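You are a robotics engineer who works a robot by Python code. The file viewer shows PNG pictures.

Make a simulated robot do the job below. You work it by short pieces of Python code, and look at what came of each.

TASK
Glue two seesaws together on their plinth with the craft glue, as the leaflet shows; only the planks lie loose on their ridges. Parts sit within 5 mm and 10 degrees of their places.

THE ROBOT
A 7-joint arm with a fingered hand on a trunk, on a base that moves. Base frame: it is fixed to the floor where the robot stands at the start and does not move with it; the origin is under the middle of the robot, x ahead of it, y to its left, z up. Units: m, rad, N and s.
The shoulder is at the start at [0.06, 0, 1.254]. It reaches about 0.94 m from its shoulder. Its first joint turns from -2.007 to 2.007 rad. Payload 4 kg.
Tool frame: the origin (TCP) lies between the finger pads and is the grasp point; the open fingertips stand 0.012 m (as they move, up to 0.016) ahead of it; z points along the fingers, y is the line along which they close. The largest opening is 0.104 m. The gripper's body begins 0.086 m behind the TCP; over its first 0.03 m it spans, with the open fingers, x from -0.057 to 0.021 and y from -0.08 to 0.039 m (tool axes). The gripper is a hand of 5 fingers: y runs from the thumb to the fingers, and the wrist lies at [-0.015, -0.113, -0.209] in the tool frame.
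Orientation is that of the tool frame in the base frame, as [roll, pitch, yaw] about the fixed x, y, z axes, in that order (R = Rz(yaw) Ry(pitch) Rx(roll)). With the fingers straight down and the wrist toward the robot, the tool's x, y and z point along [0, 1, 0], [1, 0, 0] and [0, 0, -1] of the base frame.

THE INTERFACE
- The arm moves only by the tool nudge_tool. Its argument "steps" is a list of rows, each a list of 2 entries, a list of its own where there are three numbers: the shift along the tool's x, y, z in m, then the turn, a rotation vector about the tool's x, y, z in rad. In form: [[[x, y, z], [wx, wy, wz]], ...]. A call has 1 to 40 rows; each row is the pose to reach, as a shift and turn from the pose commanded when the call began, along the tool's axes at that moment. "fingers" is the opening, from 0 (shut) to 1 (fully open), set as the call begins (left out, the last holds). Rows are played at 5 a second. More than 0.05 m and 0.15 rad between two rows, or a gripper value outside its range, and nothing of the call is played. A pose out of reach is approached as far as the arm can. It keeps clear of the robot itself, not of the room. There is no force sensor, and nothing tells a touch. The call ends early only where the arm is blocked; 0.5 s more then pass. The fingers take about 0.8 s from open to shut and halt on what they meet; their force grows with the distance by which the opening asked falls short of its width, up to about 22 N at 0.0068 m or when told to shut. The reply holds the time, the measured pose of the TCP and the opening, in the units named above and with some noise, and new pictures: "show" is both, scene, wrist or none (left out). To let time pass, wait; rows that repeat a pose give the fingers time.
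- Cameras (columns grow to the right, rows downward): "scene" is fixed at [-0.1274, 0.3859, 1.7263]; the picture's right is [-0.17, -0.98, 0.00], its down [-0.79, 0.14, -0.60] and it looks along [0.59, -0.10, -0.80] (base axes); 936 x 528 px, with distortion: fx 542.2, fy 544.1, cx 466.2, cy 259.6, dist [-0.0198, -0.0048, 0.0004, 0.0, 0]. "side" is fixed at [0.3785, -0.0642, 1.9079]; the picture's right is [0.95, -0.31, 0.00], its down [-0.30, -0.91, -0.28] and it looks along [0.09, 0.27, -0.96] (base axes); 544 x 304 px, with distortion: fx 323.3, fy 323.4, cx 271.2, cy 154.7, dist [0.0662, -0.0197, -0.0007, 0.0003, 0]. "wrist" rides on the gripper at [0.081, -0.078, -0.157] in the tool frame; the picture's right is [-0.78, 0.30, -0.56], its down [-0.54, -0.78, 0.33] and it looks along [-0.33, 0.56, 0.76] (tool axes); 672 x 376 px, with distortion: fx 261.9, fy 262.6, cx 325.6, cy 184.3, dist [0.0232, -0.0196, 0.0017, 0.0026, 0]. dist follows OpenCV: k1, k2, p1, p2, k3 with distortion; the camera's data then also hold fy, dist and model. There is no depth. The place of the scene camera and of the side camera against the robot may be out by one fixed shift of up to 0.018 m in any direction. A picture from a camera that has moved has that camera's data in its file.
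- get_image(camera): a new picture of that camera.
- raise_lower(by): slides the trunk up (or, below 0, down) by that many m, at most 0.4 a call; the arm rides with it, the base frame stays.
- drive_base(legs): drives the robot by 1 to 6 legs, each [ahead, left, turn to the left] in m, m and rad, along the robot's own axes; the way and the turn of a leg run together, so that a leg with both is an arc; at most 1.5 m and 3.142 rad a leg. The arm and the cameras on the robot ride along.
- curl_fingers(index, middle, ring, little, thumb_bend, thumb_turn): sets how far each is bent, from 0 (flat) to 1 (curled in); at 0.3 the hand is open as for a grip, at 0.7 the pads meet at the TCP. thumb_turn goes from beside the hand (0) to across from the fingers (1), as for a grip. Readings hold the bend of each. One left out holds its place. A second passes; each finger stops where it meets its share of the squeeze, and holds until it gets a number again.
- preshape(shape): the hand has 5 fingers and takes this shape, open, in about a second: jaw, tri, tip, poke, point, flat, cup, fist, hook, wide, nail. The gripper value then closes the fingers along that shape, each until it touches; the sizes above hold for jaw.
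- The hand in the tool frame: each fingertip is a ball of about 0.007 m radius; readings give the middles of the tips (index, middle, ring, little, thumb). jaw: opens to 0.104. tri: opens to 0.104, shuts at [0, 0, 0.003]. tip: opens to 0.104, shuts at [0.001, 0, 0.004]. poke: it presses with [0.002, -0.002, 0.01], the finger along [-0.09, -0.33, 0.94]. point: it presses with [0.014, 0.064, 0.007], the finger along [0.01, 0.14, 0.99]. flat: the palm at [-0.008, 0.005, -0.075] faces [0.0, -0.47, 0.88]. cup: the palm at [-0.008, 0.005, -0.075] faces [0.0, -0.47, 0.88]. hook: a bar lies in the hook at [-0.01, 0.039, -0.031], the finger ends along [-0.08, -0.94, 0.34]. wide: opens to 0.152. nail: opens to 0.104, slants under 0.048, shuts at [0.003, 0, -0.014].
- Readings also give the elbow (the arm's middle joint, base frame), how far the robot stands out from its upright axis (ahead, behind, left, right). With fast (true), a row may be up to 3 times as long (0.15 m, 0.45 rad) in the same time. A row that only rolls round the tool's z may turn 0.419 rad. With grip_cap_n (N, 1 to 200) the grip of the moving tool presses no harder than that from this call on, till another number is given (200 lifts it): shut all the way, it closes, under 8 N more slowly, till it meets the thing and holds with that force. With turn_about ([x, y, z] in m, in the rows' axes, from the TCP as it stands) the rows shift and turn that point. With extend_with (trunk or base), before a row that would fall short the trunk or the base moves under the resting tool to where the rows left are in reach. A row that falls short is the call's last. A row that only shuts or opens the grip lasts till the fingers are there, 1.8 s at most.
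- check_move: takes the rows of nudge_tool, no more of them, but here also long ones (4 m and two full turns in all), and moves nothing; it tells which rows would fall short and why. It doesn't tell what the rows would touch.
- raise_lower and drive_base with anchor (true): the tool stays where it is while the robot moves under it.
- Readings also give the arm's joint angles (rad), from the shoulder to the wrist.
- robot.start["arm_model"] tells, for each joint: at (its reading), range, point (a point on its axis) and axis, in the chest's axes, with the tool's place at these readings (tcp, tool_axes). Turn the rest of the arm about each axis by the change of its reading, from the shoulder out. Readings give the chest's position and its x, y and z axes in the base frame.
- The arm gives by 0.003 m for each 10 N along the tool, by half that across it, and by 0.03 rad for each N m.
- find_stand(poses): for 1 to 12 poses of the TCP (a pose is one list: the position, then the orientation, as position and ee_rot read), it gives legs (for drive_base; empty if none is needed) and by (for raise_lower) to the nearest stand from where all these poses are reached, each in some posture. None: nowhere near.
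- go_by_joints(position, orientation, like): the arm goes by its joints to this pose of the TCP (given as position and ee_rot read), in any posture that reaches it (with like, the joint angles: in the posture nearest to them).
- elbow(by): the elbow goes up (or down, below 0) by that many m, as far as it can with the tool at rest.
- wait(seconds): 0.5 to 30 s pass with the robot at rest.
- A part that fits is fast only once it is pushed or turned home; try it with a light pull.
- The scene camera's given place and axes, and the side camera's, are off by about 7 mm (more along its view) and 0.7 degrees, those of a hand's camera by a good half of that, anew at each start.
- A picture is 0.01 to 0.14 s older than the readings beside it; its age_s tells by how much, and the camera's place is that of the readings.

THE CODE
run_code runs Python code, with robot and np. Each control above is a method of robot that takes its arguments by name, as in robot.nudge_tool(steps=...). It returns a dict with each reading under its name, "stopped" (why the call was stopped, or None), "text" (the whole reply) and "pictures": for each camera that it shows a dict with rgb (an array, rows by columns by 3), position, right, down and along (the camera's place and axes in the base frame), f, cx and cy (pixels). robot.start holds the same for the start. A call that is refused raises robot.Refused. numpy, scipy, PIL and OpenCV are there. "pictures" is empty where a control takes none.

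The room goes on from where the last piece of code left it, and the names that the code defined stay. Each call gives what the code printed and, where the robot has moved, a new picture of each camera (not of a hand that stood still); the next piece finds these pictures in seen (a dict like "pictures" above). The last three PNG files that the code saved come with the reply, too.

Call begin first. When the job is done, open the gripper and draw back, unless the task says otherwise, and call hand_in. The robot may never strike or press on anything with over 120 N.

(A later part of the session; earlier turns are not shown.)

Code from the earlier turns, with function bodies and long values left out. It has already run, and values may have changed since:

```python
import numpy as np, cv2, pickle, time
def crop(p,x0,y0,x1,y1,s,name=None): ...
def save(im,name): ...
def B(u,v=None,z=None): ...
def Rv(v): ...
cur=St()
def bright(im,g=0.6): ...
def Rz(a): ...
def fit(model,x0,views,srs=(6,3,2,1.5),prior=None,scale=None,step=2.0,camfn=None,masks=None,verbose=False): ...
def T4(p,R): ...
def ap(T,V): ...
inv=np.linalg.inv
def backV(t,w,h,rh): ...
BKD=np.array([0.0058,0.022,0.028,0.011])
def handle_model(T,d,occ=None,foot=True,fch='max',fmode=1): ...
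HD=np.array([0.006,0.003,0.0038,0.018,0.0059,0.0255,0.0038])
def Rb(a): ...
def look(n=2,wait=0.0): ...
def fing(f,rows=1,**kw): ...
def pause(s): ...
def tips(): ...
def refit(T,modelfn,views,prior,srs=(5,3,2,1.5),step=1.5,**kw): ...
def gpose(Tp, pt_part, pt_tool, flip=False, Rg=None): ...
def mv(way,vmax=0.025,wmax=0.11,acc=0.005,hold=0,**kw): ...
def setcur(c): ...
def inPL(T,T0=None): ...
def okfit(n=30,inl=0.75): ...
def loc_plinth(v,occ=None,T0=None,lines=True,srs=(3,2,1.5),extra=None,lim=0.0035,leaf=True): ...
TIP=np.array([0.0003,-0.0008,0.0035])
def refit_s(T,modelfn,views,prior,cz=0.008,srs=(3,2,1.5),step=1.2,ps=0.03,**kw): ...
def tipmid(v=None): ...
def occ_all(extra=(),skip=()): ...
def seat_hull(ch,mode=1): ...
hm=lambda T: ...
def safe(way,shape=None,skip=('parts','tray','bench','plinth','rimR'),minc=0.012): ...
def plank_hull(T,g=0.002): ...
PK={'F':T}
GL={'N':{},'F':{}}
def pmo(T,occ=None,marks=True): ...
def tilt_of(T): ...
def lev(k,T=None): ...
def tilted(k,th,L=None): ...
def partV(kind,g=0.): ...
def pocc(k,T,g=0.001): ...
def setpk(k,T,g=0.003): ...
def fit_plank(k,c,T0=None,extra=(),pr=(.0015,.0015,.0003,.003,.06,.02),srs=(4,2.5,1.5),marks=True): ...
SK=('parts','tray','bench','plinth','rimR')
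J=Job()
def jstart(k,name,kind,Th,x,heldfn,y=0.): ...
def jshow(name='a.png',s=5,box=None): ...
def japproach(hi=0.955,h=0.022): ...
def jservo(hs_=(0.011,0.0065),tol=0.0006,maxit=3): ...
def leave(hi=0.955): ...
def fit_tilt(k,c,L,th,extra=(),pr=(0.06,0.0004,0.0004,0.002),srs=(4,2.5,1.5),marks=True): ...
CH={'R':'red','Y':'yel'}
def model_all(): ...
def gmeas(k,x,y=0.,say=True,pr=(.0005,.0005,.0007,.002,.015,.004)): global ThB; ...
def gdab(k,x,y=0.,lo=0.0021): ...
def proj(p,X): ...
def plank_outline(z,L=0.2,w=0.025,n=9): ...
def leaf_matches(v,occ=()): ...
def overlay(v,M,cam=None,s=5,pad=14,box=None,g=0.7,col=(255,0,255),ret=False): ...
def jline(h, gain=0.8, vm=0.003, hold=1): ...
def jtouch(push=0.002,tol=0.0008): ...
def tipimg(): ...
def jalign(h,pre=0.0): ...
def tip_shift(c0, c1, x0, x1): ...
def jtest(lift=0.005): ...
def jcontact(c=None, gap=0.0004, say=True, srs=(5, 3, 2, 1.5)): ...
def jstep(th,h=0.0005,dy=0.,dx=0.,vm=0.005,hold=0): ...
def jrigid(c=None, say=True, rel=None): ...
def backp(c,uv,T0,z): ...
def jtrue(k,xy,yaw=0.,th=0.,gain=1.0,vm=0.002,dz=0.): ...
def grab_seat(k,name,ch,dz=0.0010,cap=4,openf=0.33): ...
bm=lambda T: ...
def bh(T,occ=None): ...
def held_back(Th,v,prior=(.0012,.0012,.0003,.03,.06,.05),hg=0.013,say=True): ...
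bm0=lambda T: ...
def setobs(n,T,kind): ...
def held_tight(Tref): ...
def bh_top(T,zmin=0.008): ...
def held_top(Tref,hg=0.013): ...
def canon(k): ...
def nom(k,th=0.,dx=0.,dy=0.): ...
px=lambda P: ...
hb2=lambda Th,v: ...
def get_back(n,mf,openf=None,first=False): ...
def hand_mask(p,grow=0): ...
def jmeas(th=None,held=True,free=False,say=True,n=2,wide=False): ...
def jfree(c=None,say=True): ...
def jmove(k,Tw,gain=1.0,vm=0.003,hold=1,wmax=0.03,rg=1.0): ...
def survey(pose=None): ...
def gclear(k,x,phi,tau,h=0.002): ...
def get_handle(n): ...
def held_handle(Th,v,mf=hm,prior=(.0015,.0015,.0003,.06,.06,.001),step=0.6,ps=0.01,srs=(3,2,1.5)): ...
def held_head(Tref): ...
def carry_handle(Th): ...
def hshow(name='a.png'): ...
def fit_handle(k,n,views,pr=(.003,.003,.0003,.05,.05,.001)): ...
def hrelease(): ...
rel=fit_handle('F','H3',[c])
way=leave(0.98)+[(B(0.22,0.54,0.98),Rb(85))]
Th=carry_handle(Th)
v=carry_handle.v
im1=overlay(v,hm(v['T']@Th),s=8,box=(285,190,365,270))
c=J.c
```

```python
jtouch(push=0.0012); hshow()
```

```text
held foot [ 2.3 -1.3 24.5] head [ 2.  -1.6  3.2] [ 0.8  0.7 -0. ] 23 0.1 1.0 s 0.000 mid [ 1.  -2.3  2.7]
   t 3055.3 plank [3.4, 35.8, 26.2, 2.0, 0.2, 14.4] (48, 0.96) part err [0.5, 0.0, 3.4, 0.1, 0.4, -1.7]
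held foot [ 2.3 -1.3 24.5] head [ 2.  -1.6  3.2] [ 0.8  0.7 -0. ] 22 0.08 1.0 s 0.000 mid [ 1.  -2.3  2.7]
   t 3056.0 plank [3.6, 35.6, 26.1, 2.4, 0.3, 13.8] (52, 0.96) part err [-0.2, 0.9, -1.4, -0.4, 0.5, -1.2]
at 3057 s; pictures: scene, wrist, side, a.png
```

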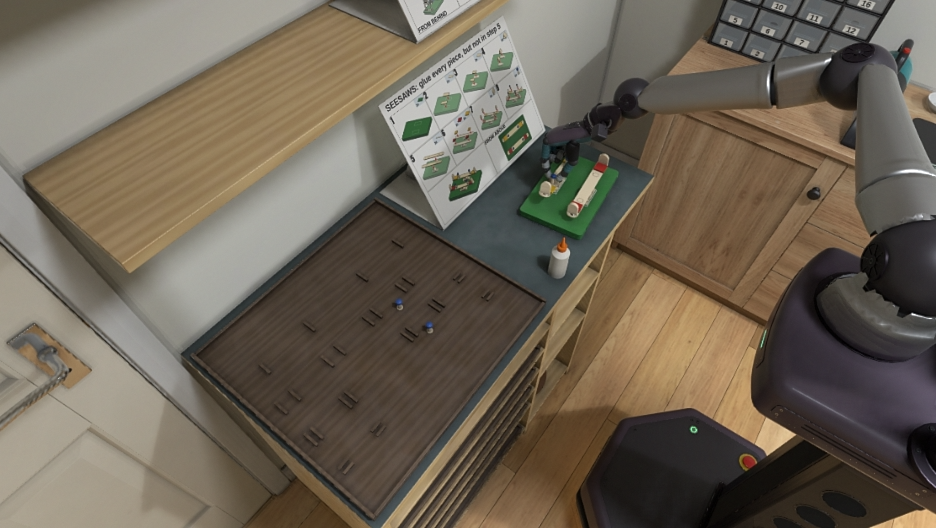

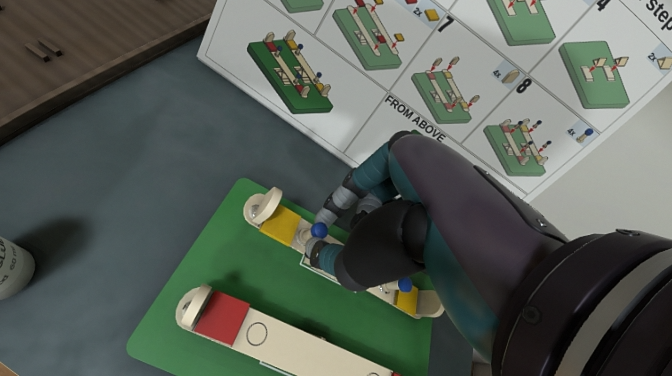

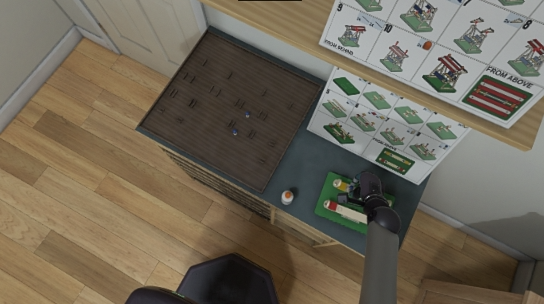

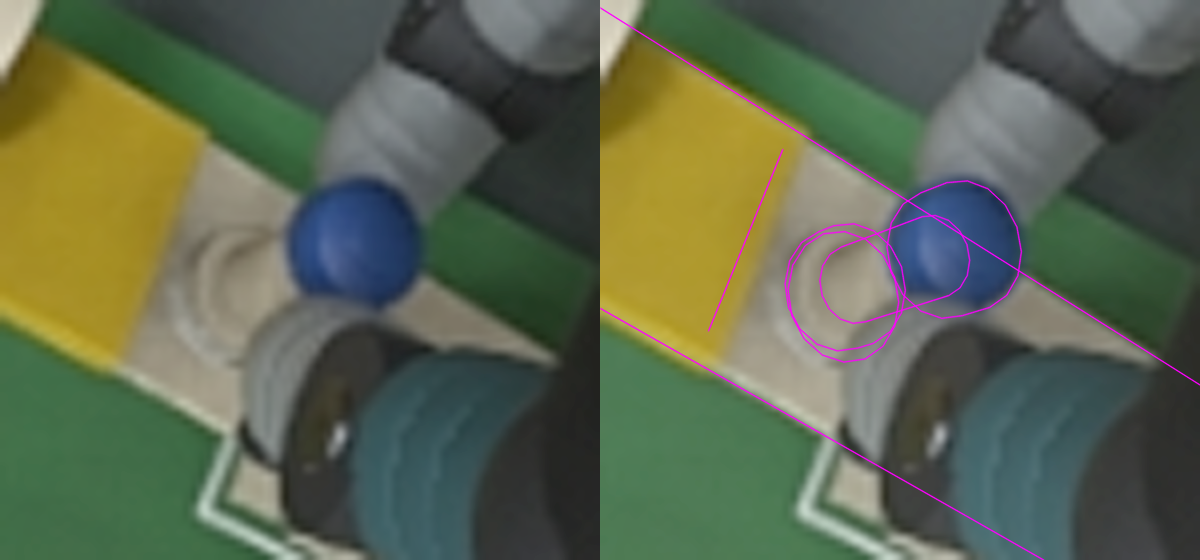

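```python
pause(22); jmeas(); c0=J.c; T=PK['F']
mv([(cur.p-T[:3,0]*0.003+T[:3,1]*0.001,None,0.0015)],hold=2); jmeas(wide=True)
save(np.hstack([bright(crop(x,230,180,450,330,3),0.7) for x in (c0,J.c)]),'a.png')
```

```text
held foot [ 2.2 -1.5 24.5] head [ 2.  -1.8  3.2] [ 0.8  0.7 -0. ] 22 0.08 1.0 s -0.000 mid [ 0.6 -2.7  3.4]
   t 3079.3 plank [3.6, 35.6, 26.1, 1.9, 0.2, 14.2] (51, 0.98) part err [-0.1, 0.5, -2.1, 0.1, 0.5, -1.5]
held foot [ 2.2 -1.6 24.5] head [ 1.9 -1.8  3.2] [ 0.8  0.7 -0. ] 22 0.11 1.0 s 0.000 mid [ 0.6 -2.7  3.4]
   t 3080.3 plank [0.4, 35.4, 27.0, 1.6, 0.1, 14.5] (50, 0.94) part err [-0.2, 0.4, -2.0, 0.4, 0.5, -1.9]
at 3080 s; pictures: scene, wrist, side, a.png
```

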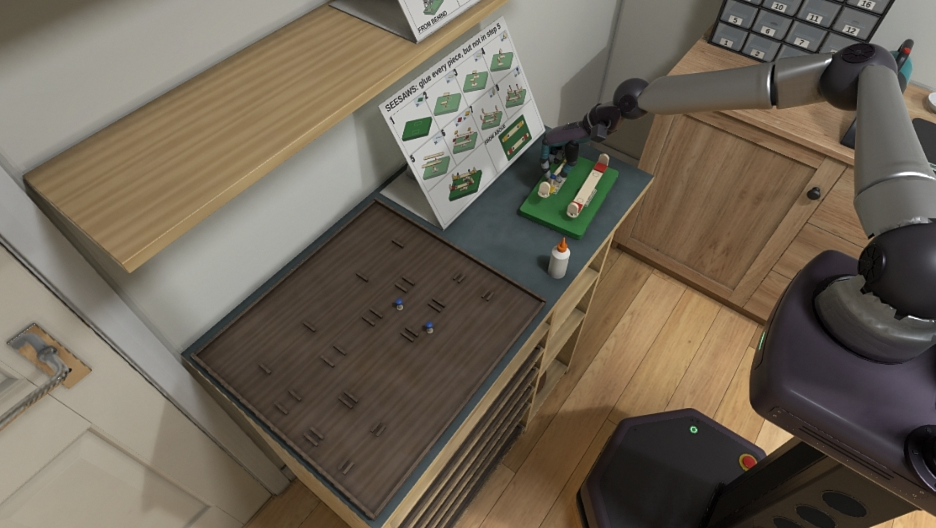

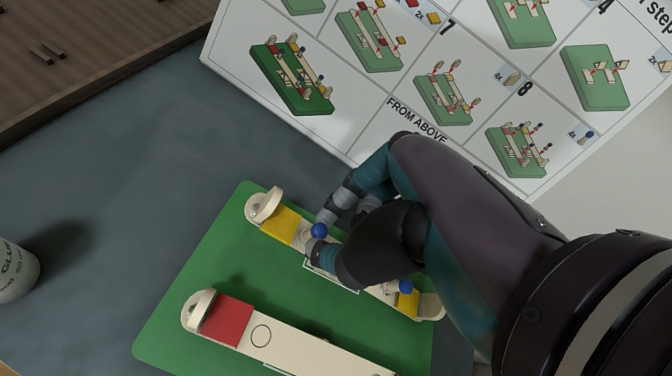

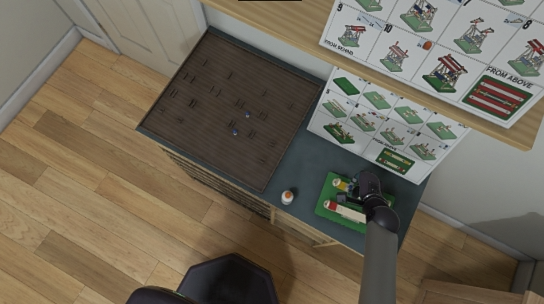

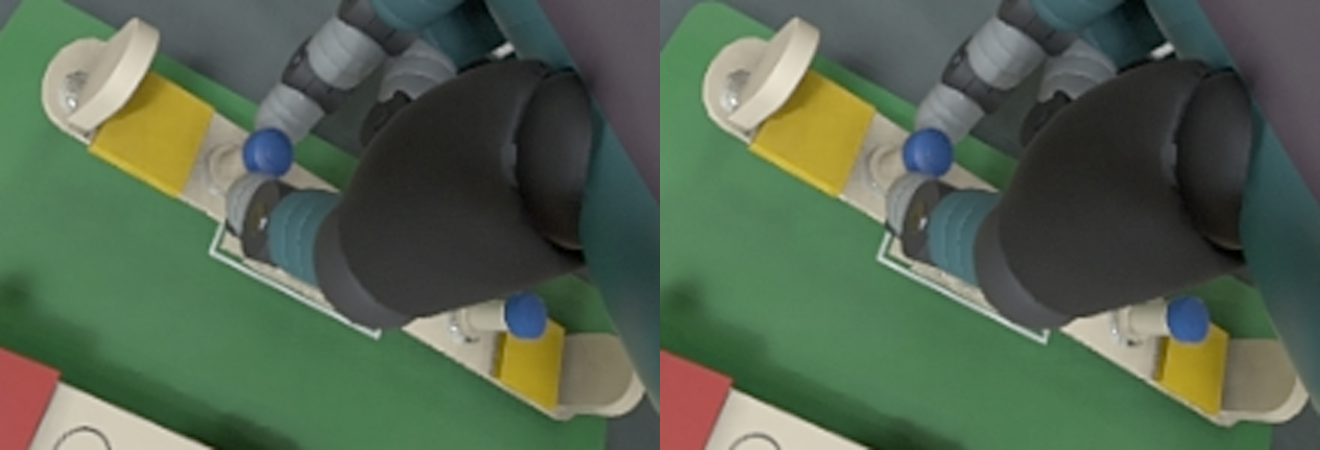

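```python
jmove('F',nom('F',8.0),vm=0.004,wmax=0.04,hold=0); jmove('F',nom('F',2.0),vm=0.004,wmax=0.04,hold=0); jmove('F',nom('F',0.0),vm=0.003,wmax=0.04,gain=0.8)
jshow(s=4,box=(220,160,470,340))
```

```text
clear {'sN_plank': 0.038, 'sN_R1': 0.039, 'sN_B1': 0.046} err 0.0 jm [0.88 1.27 1.54 1.26 1.72 1.58 2.94] q [ 1.03  1.37  0.94  1.39 -1.14  0.36  0.06]
held foot [ 2.3 -1.6 24.5] head [ 2.1 -1.9  3.2] [ 0.8  0.7 -0. ] 22 0.07 1.0 s -0.000 mid [ 0.6 -2.7  3.4]
   t 3084.3 plank [1.6, 37.6, 26.4, -0.3, -0.2, 8.0] (49, 0.96) part err [-0.1, 0.9, -3.2, 0.9, 0.3, -1.7]
clear {'sN_plank': 0.036, 'sN_R1': 0.036, 'sN_B1': 0.042} err 0.0001 jm [0.98 1.38 1.71 1.22 1.62 1.7  2.74] q [ 0.91  1.26  0.75  1.44 -1.24  0.24  0.26]
held foot [ 2.4 -1.5 24.5] head [ 2.1 -1.8  3.2] [ 0.8  0.7 -0. ] 23 0.09 1.0 s -0.001 mid [ 0.6 -2.7  3.4]
   t 3088.0 plank [1.1, 36.7, 26.2, -0.6, -0.1, 2.2] (57, 0.93) part err [0.1, 0.8, -2.9, 1.2, 0.0, -1.8]
clear {'sN_plank': 0.035, 'sN_R1': 0.035, 'sN_B1': 0.041} err 0.0 jm [1.09 1.48 1.89 1.2  1.6  1.81 2.68] q [ 0.86  1.23  0.68  1.45 -1.26  0.19  0.33]
held foot [ 2.5 -1.5 24.5] head [ 2.2 -1.8  3.2] [ 0.8  0.7 -0. ] 24 0.08 1.0 s -0.001 mid [ 0.6 -2.7  3.4]
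   t 3089.6 plank [1.5, 38.2, 26.1, -0.5, 0.0, -0.1] (51, 0.96) part err [-0.3, 0.4, -1.7, 1.6, 0.1, -1.3]
at 3090 s; pictures: scene, wrist, side, a.png
```

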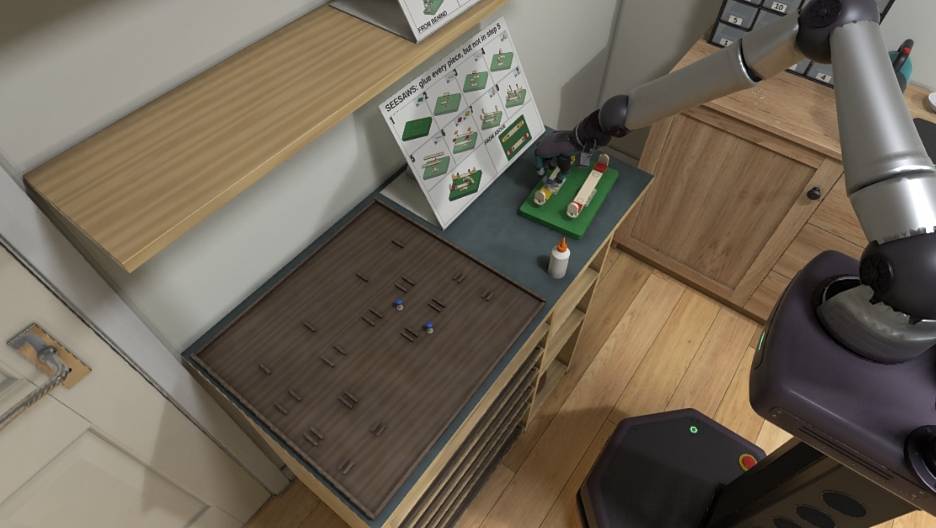

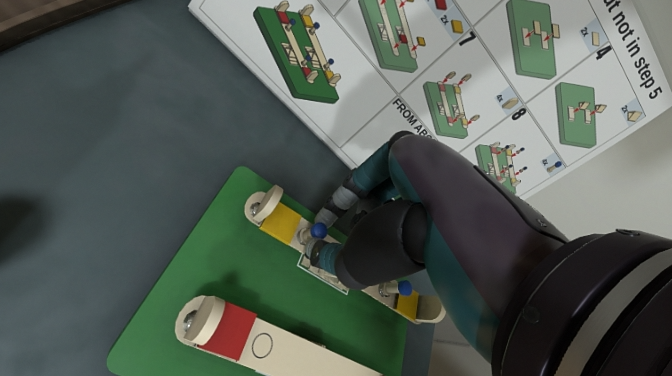

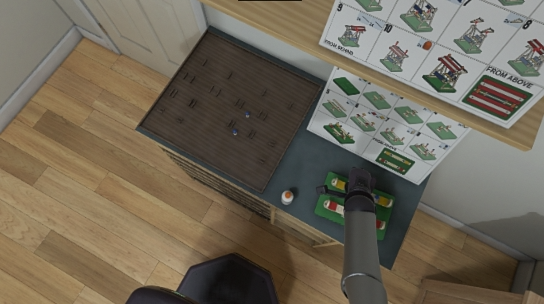

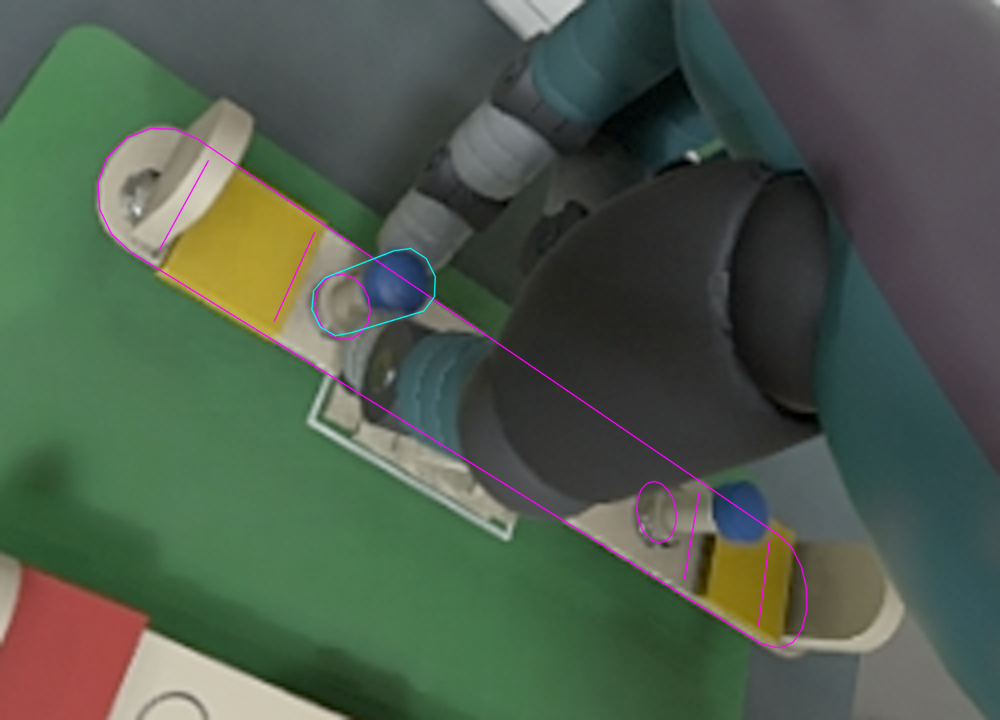

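```python
c=hrelease(); c=survey(); r3=fit_handle('F','H3',[c]); r4=fit_handle('F','H4',[c])
save(overlay(c,model_all(),s=4),'a.png')
```

```text
[5.2, 38.7, 25.7, -0.8, -0.5, 14.1] 71 0.63 3093.2
clear {'sN_plank': 0.073, 'sN_R2': 0.078, 'sN_R1': 0.07, 'sN_B4': 0.06, 'sN_B1': 0.063, 'sF_plank': 0.05, 'sF_Y1': 0.046, 'sF_B2': 0.029, 'sF_H3': 0.065, 'sF_H4': 0.031} err 0.0 jm [0.78 1.37 1.5  1.15 1.64 1.48 2.74] q [ 1.17  1.33  1.06  1.31 -1.05  0.52 -0.2 ]
fix [0.4 1.1 0.1]
N [1.9, -37.1, 26.7, 0.7, 0.0, 0.4] 229 0.78
F [2.7, 38.4, 26.5, -1.3, -0.5, 13.3] 113 0.96
   H3 [44.2, -0.2, -0.0, 0.0, -0.8, 4.5] 39 0.77
   H4 [-44.9, -1.0, -0.0, -0.0, -1.8, -5.3] 44 0.86
at 3097 s; pictures: scene, wrist, side, a.png
```

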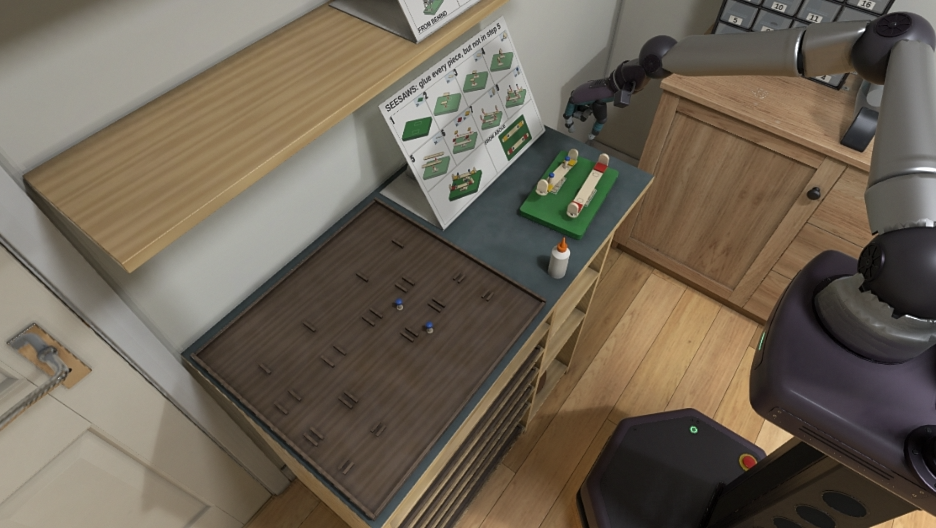

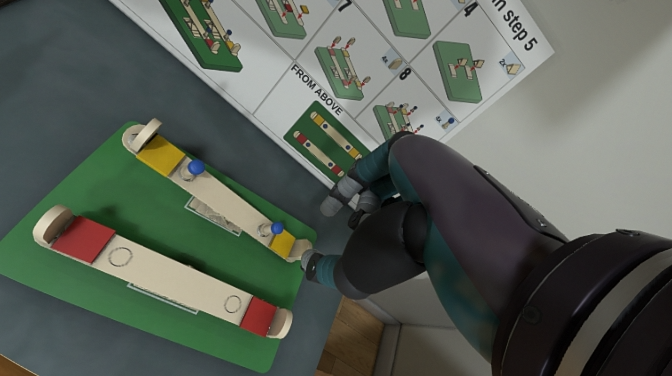

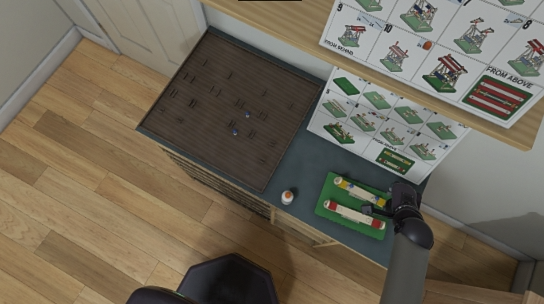

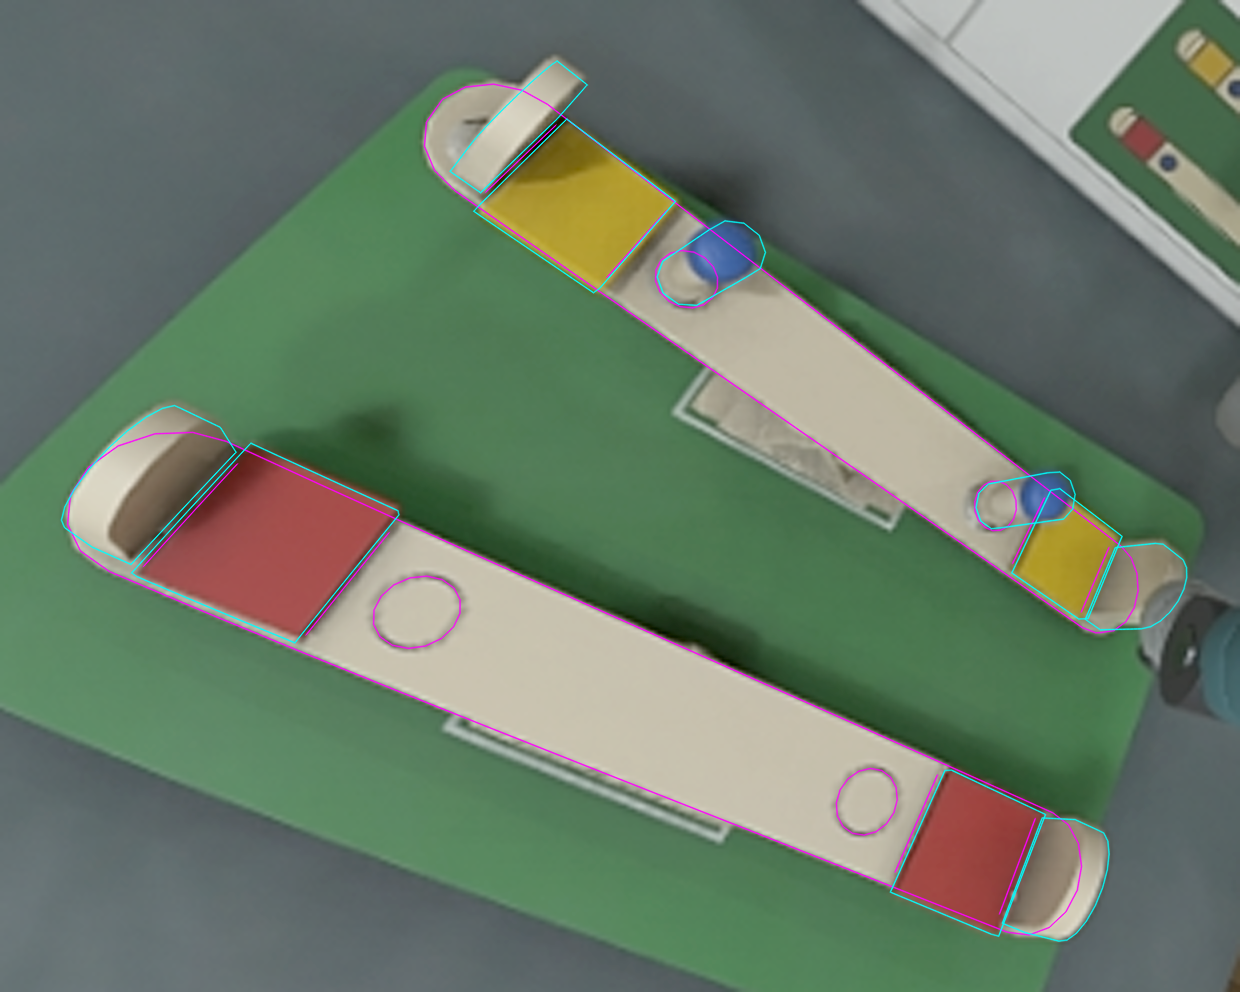

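```python
for x in (0.046,-0.046):
    for phi,tau in ((-110,38),(-110,30),(-120,33),(-110,25)): gclear('N',x,phi,tau)
```

```text
N 0.046 -110 38 {'sN_plank': 0.01, 'sN_R2': 0.009, 'sN_B4': 0.016, 'sF_H3': 0.019, 'sF_H4': 0.032} cam [ -24. -173.   62.] err 0.0000 jm 0.91
N 0.046 -110 30 {'sN_plank': 0.011, 'sN_R2': 0.01, 'sN_B4': 0.017, 'sN_B1': 0.034, 'sF_H3': 0.027, 'sF_H4': 0.035} cam [ -25. -176.   40.] err 0.0000 jm 0.78
N 0.046 -120 33 {'sN_plank': 0.011, 'sN_R2': 0.009, 'sN_B4': 0.012, 'sF_H3': 0.026, 'sF_H4': 0.033} cam [ -48. -161.   49.] err 0.0001 jm 0.89
N 0.046 -110 25 {'sN_plank': 0.012, 'sN_R2': 0.011, 'sN_R1': 0.031, 'sN_B4': 0.019, 'sN_B1': 0.031, 'sF_H3': 0.032} cam [ -26. -177.   26.] err 0.0000 jm 0.65
N -0.046 -110 38 {'sN_plank': 0.01, 'sN_R1': 0.015, 'sN_B1': 0.019, 'sF_plank': 0.019, 'sF_Y1': 0.015, 'sF_B2': 0.006, 'sF_H4': 0.009} cam [-116. -175.   63.] err 0.0001 jm 0.77
N -0.046 -110 30 {'sN_plank': 0.011, 'sN_R1': 0.015, 'sN_B1': 0.016, 'sF_plank': 0.025, 'sF_Y1': 0.021, 'sF_B2': 0.012, 'sF_H4': 0.015} cam [-117. -177.   41.] err 0.0000 jm 0.67
N -0.046 -120 33 {'sN_plank': 0.011, 'sN_R1': 0.016, 'sN_B1': 0.023, 'sF_plank': 0.022, 'sF_Y1': 0.019, 'sF_B2': 0.01, 'sF_H4': 0.014} cam [-140. -162.   49.] err 0.0000 jm 0.77
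N -0.046 -110 25 {'sN_plank': 0.012, 'sN_R1': 0.015, 'sN_B1': 0.014, 'sF_plank': 0.029, 'sF_Y1': 0.025, 'sF_B2': 0.016, 'sF_H4': 0.02} cam [-118. -178.   27.] err 0.0000 jm 0.54
at 3097 s; pictures: none, as the robot has not moved
```

```python
def gmeas2(k,say=True):
    v=look(); c=loc_plinth(v,occ=occ_all()); okfit(30,0.6); setcur(c)
    T=fit_plank(k,c,pr=(.002,.002,.0003,.003,.03,.02),srs=(5,2.5,1.5)); okfit(40,0.6); setpk(k,T); canon(k)
    if say: print('   plank',inPL(PK[k]),fit.n,round(fit.inl,2))
    return c
def grab_back(k,n,hg=0.014,openf=0.33,hi=0.975):
    pose=lambda:gpose(PK[k]@GL[k][n][0],[0,0,hg],TIP); p,R=pose(); a=PK[k][:3,2]; p1=p+a*((hi-p[2])/a[2])
    way=[(np.r_[cur.p[:2],max(hi,cur.p[2]+0.001)],None),(p1,R),(p+a*0.03,R,0.012)]; safe(way+[(p,R)],'pt',skip=SK+('s%s_%s'%(k,n),'s%s_plank'%k),minc=0.002)
    mv(way,fingers=openf,vmax=0.03,wmax=0.12); gmeas2(k); p,R=pose(); a=PK[k][:3,2]
    mv([(p+a*0.014,R,0.007)]); gmeas2(k); p,R=pose(); mv([(p+a*0.004,R,0.004)]); c=gmeas2(k); p,R=pose(); mv([(p,R,0.003)])
    for i in range(3):
        c=gmeas2(k); p,R=pose(); e=(c['T'][:3,3]-p)@R; print('at',np.round(e*1000,1))
        if abs(e[0])<0.0007 and abs(e[1])<0.001 and abs(e[2])<0.0015: break
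        mv([(cur.p-R@(e*[0.9,0.8,0.8]),None,0.003)])
    grab_back.c=c; return inv(c['T'])@PK[k]@GL[k][n][0]
Th=grab_back('F','B3'); c=grab_back.c; save(overlay(c,model_all(),s=6,box=(240,160,390,290)),'a.png')
```

```text
clear {'sN_plank': 0.016, 'sN_R2': 0.018, 'sN_B4': 0.015, 'sF_Y2': 0.009, 'sF_H3': 0.034} err 0.0001 jm [0.78 1.02 1.29 0.79 1.85 1.09 2.4 ] q [ 1.09  1.69  1.22  0.83 -0.84  0.76 -0.6 ]
   plank [2.7, 38.5, 26.3, -1.2, -0.6, 13.5] 155 0.98
   plank [2.8, 38.6, 26.3, -1.1, -0.6, 13.8] 160 0.99
   plank [2.2, 38.7, 26.5, -0.8, -0.5, 14.3] 182 0.99
   plank [2.2, 38.5, 26.5, -0.8, -0.5, 14.2] 171 0.99
at [ 0.1  0.  -0.6]
at 3104 s; pictures: scene, wrist, side, a.png
```

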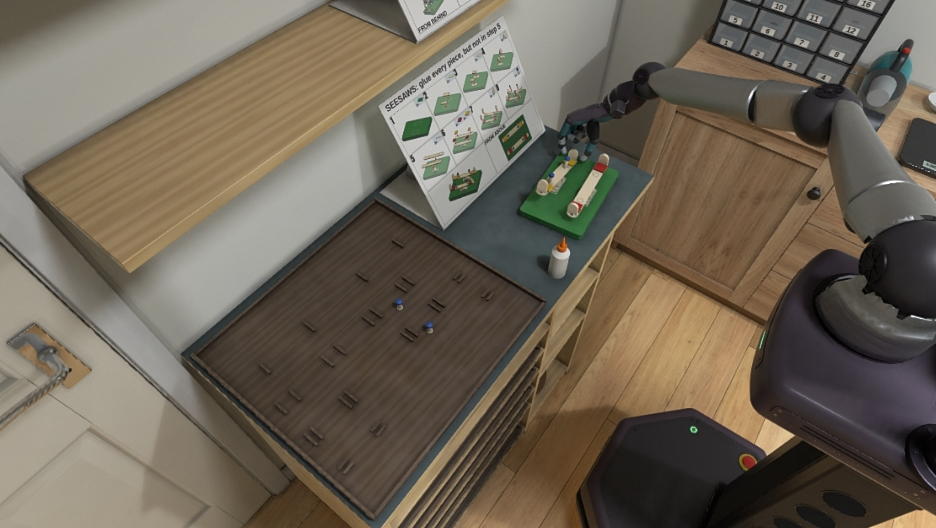

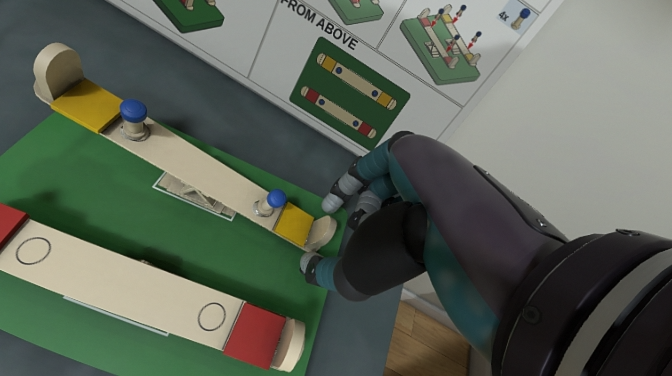

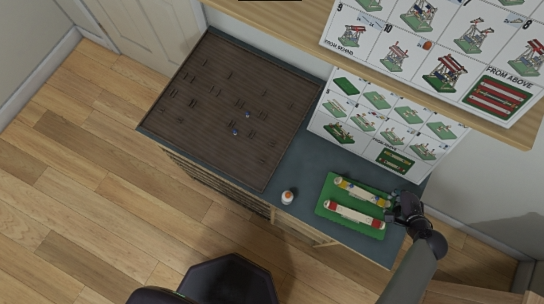

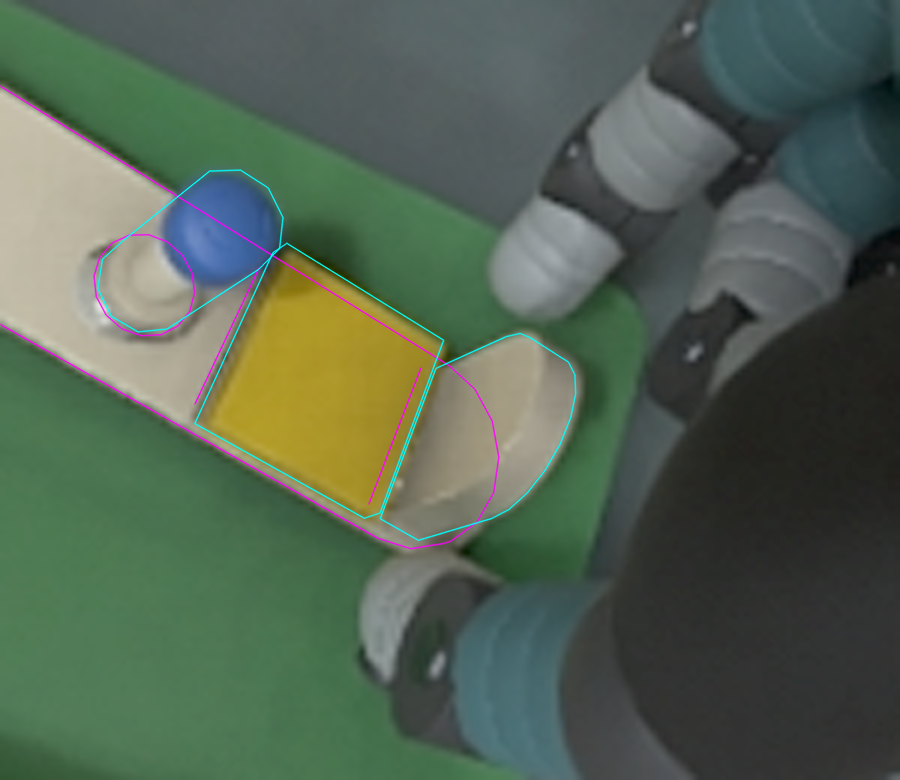

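```python
GL['F']['Y2']=(T4([0.0714,0.0003,0.004],Rz(0.6)),'seat'); GL['N']['R1']=(T4([-0.0710,0.0009,0.004],Rz(1.0)),'seat'); GL['N']['R2']=(T4([0.0715,-0.0012,0.004],Rz(-0.7)),'seat')
def smo(k,T,T0,occ0):
    tall=[ap(T0@Tr,partV(kd,0.001)) for Tr,kd in GL[k].values() if kd!='seat']
    M=pmo(T,pocc(k,T0)+occ0,marks=not any(kd=='handle' for _,kd in GL[k].values()))
    for n,(Tr,kd) in GL[k].items():
        if kd=='seat': M.append(dict(seat_hull(CH[n[0]])(T@Tr)[0],occ=tall+occ0))
    return M
def _occ0(k,extra):
    o='F' if k=='N' else 'N'; return list(extra)+(([plank_hull(PK[o],0.001)]+pocc(o,PK[o])) if k=='F' else [])
def fit_plank(k,c,T0=None,extra=(),pr=(.0015,.0015,.0003,.003,.06,.02),srs=(4,2.5,1.5),marks=True):
    T0=PK[k] if T0 is None else T0; o=_occ0(k,extra)
    return refit(T0,lambda T:smo(k,T,T0,o),[c],list(pr),srs=srs)
def fit_tilt(k,c,L,th,extra=(),pr=(0.06,0.0004,0.0004,0.002),srs=(4,2.5,1.5),marks=True):
    T0=tilted(k,th,L); o=_occ0(k,extra); mk=lambda x:tilted(k,x[0],L@T4([x[1],x[2],0],Rv([0,0,x[3]])))
    x=fit(lambda x:smo(k,mk(x),T0,o),[th,0,0,0],[c],srs=srs,prior=list(pr),step=1.5,scale=[0.01,0.001,0.001,0.01]); fit_tilt.x=x; return mk(x)
for i in range(2): c=gmeas2('F')
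p,R=gpose(PK['F']@GL['F']['B3'][0],[0,0,0.014],TIP); print(np.round((c['T'][:3,3]-p)@R*1000,1))
save(overlay(c,model_all(),s=4,box=(20,30,360,270)),'a.png')
```

```text
plank [0.9, 38.7, 26.8, -1.3, -0.6, 13.5] 279 0.97
   plank [0.9, 38.7, 26.8, -1.3, -0.6, 13.6] 288 0.98
[-1.5  0.6  0.4]
at 3104 s; pictures: a.png
```

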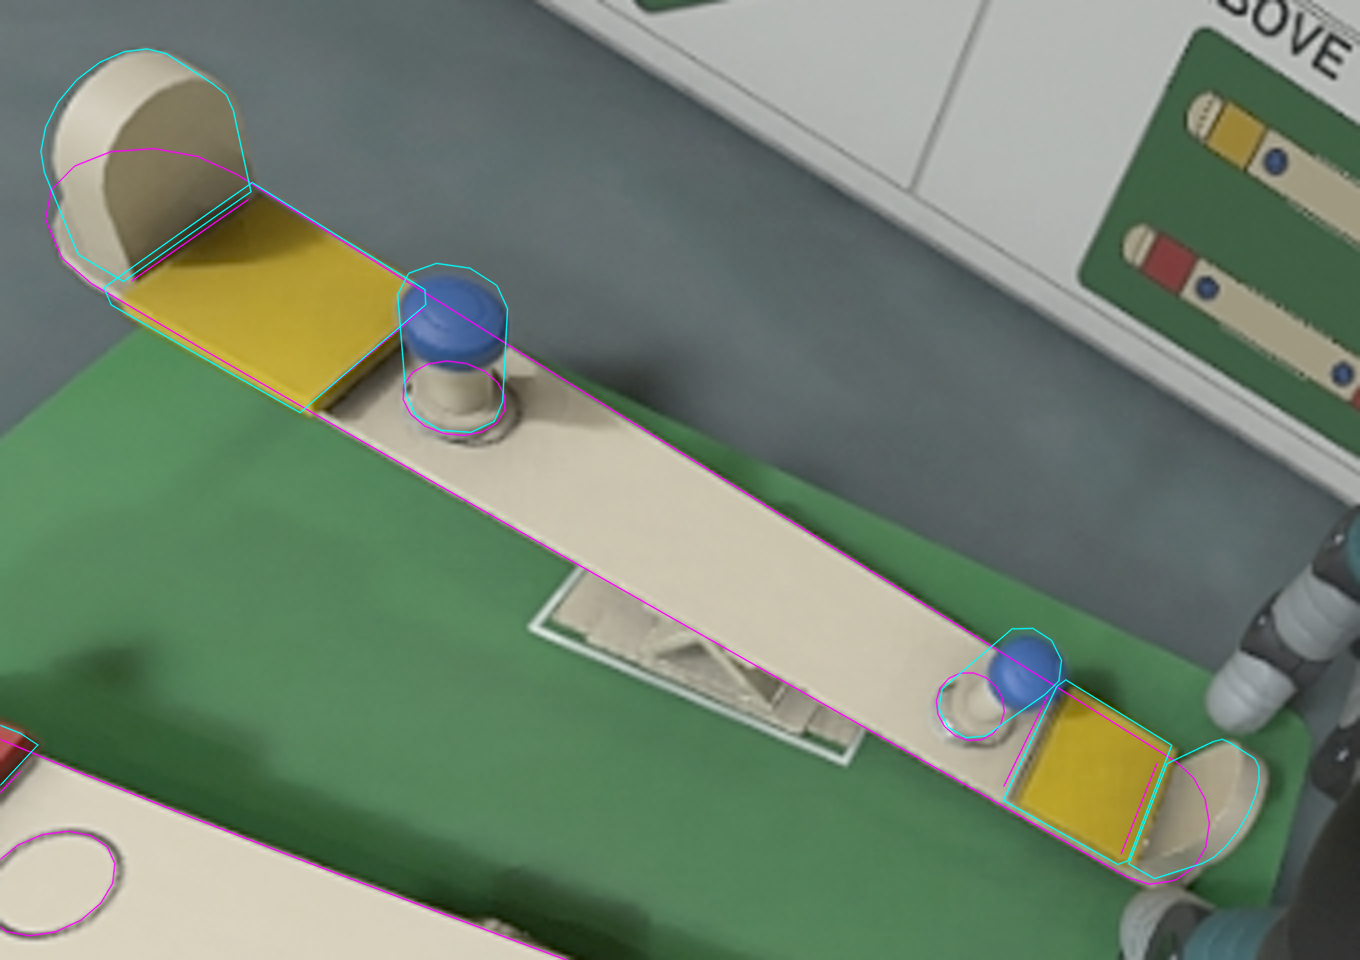

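```python
VB=backV(*BKD)
def bsil(T,occ): return dict(V=ap(T,VB),idx='hull',ch='orange',mode=1,thr=4,occ=occ,keep=lambda i,j:min(VB[i,2],VB[j,2])>0.01)
def smo(k,T,T0,occ0):
    M=pmo(T,pocc(k,T0,0.0015)+occ0,marks=not any(kd=='handle' for _,kd in GL[k].values()))
    for n,(Tr,kd) in GL[k].items():
        if kd=='back' and not (n==getattr(J,'held',None)): M.append(bsil(T@Tr,[plank_hull(T0,0.001)]+[ap(T0@t,partV(d,0.001)) for t,d in GL[k].values() if d!='back']+occ0))
    return M
setpk('F',nom('F',14,0.001))
for i in range(2): c=gmeas2('F')
p,R=gpose(PK['F']@GL['F']['B3'][0],[0,0,0.014],TIP); print(np.round((c['T'][:3,3]-p)@R*1000,1))
save(overlay(c,model_all(),s=4,box=(20,30,360,270)),'a.png')
```

```text
plank [2.8, 38.4, 26.3, -0.6, -0.5, 15.0] 220 0.95
   plank [2.8, 38.4, 26.3, -0.5, -0.4, 15.1] 214 0.96
[ 1.  -0.4 -2. ]
at 3104 s; pictures: a.png
```

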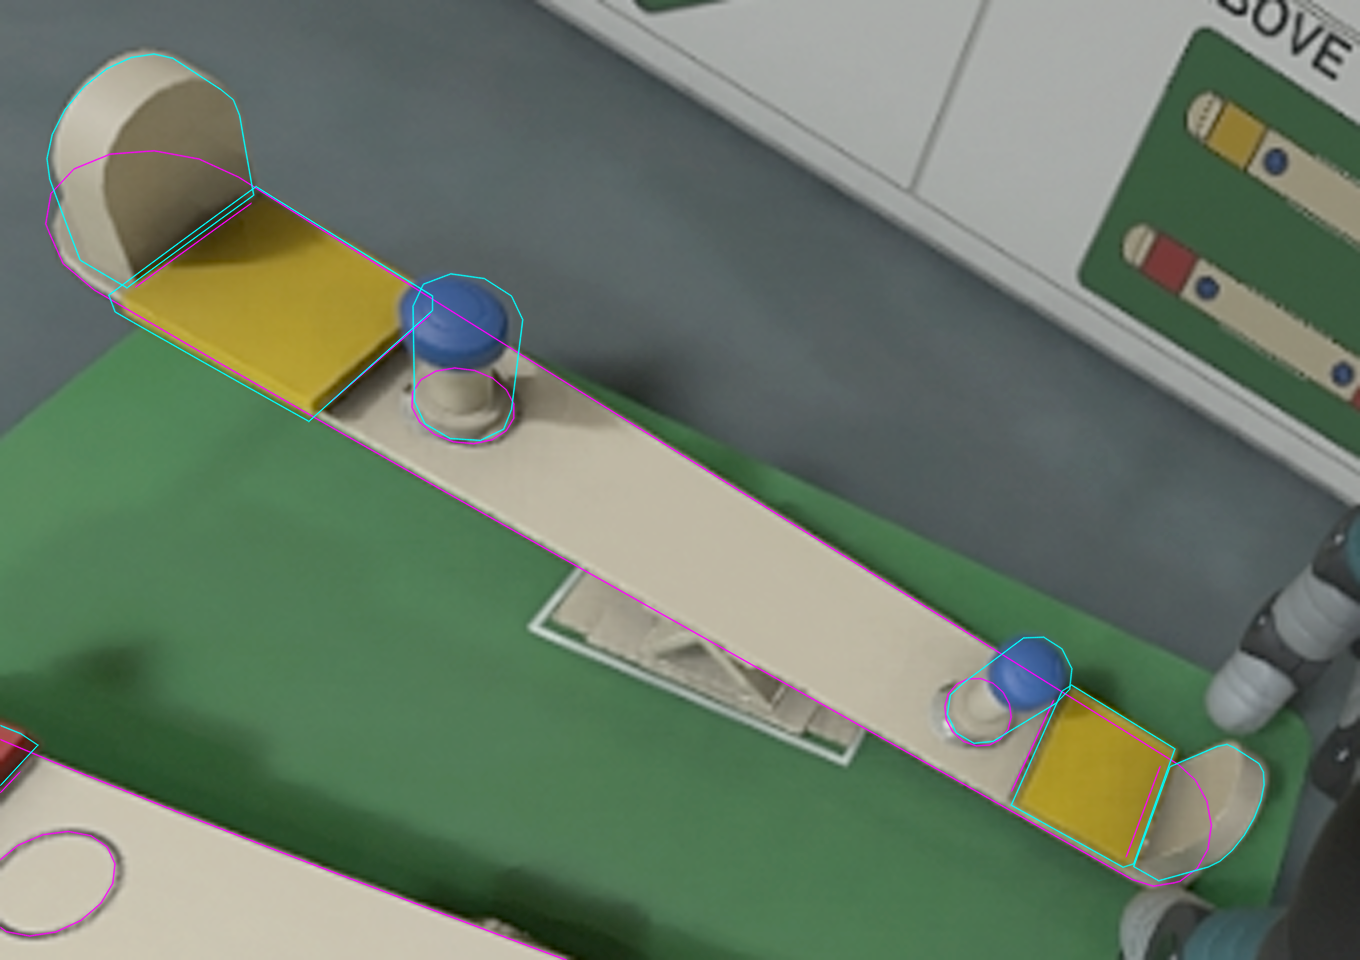

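```python
mv([(cur.p-cur.R[:,0]*0.0007,None,0.002)],hold=1); c=gmeas2('F'); Th=inv(c['T'])@PK['F']@GL['F']['B3'][0]
fing(0,grip_cap_n=3); v=look(); Th[1,3]=tipmid(v)[1]; print(cur.w,tips(),np.round(Th[:3,3]*1000,1))
def jhold(k,n,Th):
    jstart(k,n,GL[k][n][1],Th,GL[k][n][0][0,3],held_top(Th,hg=0.014)); J.rel=GL[k][n][0].copy()
jhold('F','B3',Th); jmeas(); jfree()
jmove('F',nom('F',7.0),vm=0.004,wmax=0.04,hold=0); jmove('F',nom('F',0.0),vm=0.004,wmax=0.04)
save(overlay(J.c,model_all(),s=4,box=(20,30,360,270)),'a.png')
```

```text
plank [2.8, 38.4, 26.3, -0.6, -0.5, 15.1] 218 0.96
0.0152 [[0.3, 16.2, 4.4], [-0.2, -16.6, 3.2]] [-0.4 -0.2 18.8]
held foot [-0.9 -0.  18.8] [-0.   0.4  0.2] 45 0.18 0.8 tips [ 0.  -0.2  3.8]
   t 3105.6 plank [2.8, 38.4, 26.5, -0.3, -0.5, 15.5] (205, 0.97) part err [0.6, 0.1, 0.6, -0.5, 0.0, -0.8]
   free: plank [3.0, 38.2, 27.1, -0.5, -0.8, 15.0] 204 0.97 err [0.5, 0.7, -0.8, -0.3, 0.3, -0.3] tip z -0.8
clear {'sN_plank': 0.019, 'sN_R2': 0.02, 'sN_B4': 0.017} err 0.0 jm [0.86 1.03 1.36 0.82 1.93 1.28 2.42] q [ 1.1   1.62  1.14  0.95 -0.93  0.64 -0.51]
held foot [-0.7 -0.1 18.8] [-0.   0.3  0.1] 44 0.23 0.84 tips [ 0.9 -0.4  3.7]
   t 3110.6 plank [1.5, 39.4, 26.4, -0.5, -0.4, 8.4] (194, 0.97) part err [0.5, -0.0, 1.5, -0.0, -0.0, -1.7]
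   free: plank [1.4, 39.3, 26.7, -0.6, -0.8, 7.9] 192 0.97 err [0.6, 0.4, 0.5, 0.1, 0.4, -1.3] tip z 10.9
clear {'sN_plank': 0.026, 'sN_R2': 0.025, 'sN_B4': 0.017} err 0.0 jm [0.86 1.13 1.47 0.97 1.84 1.42 2.54] q [ 1.08  1.5   1.02  1.09 -1.02  0.5  -0.36]
held foot [-0.8 -0.3 18.8] [0.1 0.9 0.4] 41 0.17 0.95 tips [ 0.1 -0.6  4. ]
   t 3115.3 plank [2.2, 34.8, 26.4, 2.0, -0.1, 0.4] (243, 0.84) part err [0.7, 0.4, 0.7, -1.5, -0.1, -1.0]
   free: plank [2.2, 34.6, 27.1, 1.7, -0.5, -0.2] 199 0.95 err [0.7, 1.1, -0.9, -1.3, 0.3, -0.4] tip z 24.7
at 3115 s; pictures: scene, wrist, side, a.png
```

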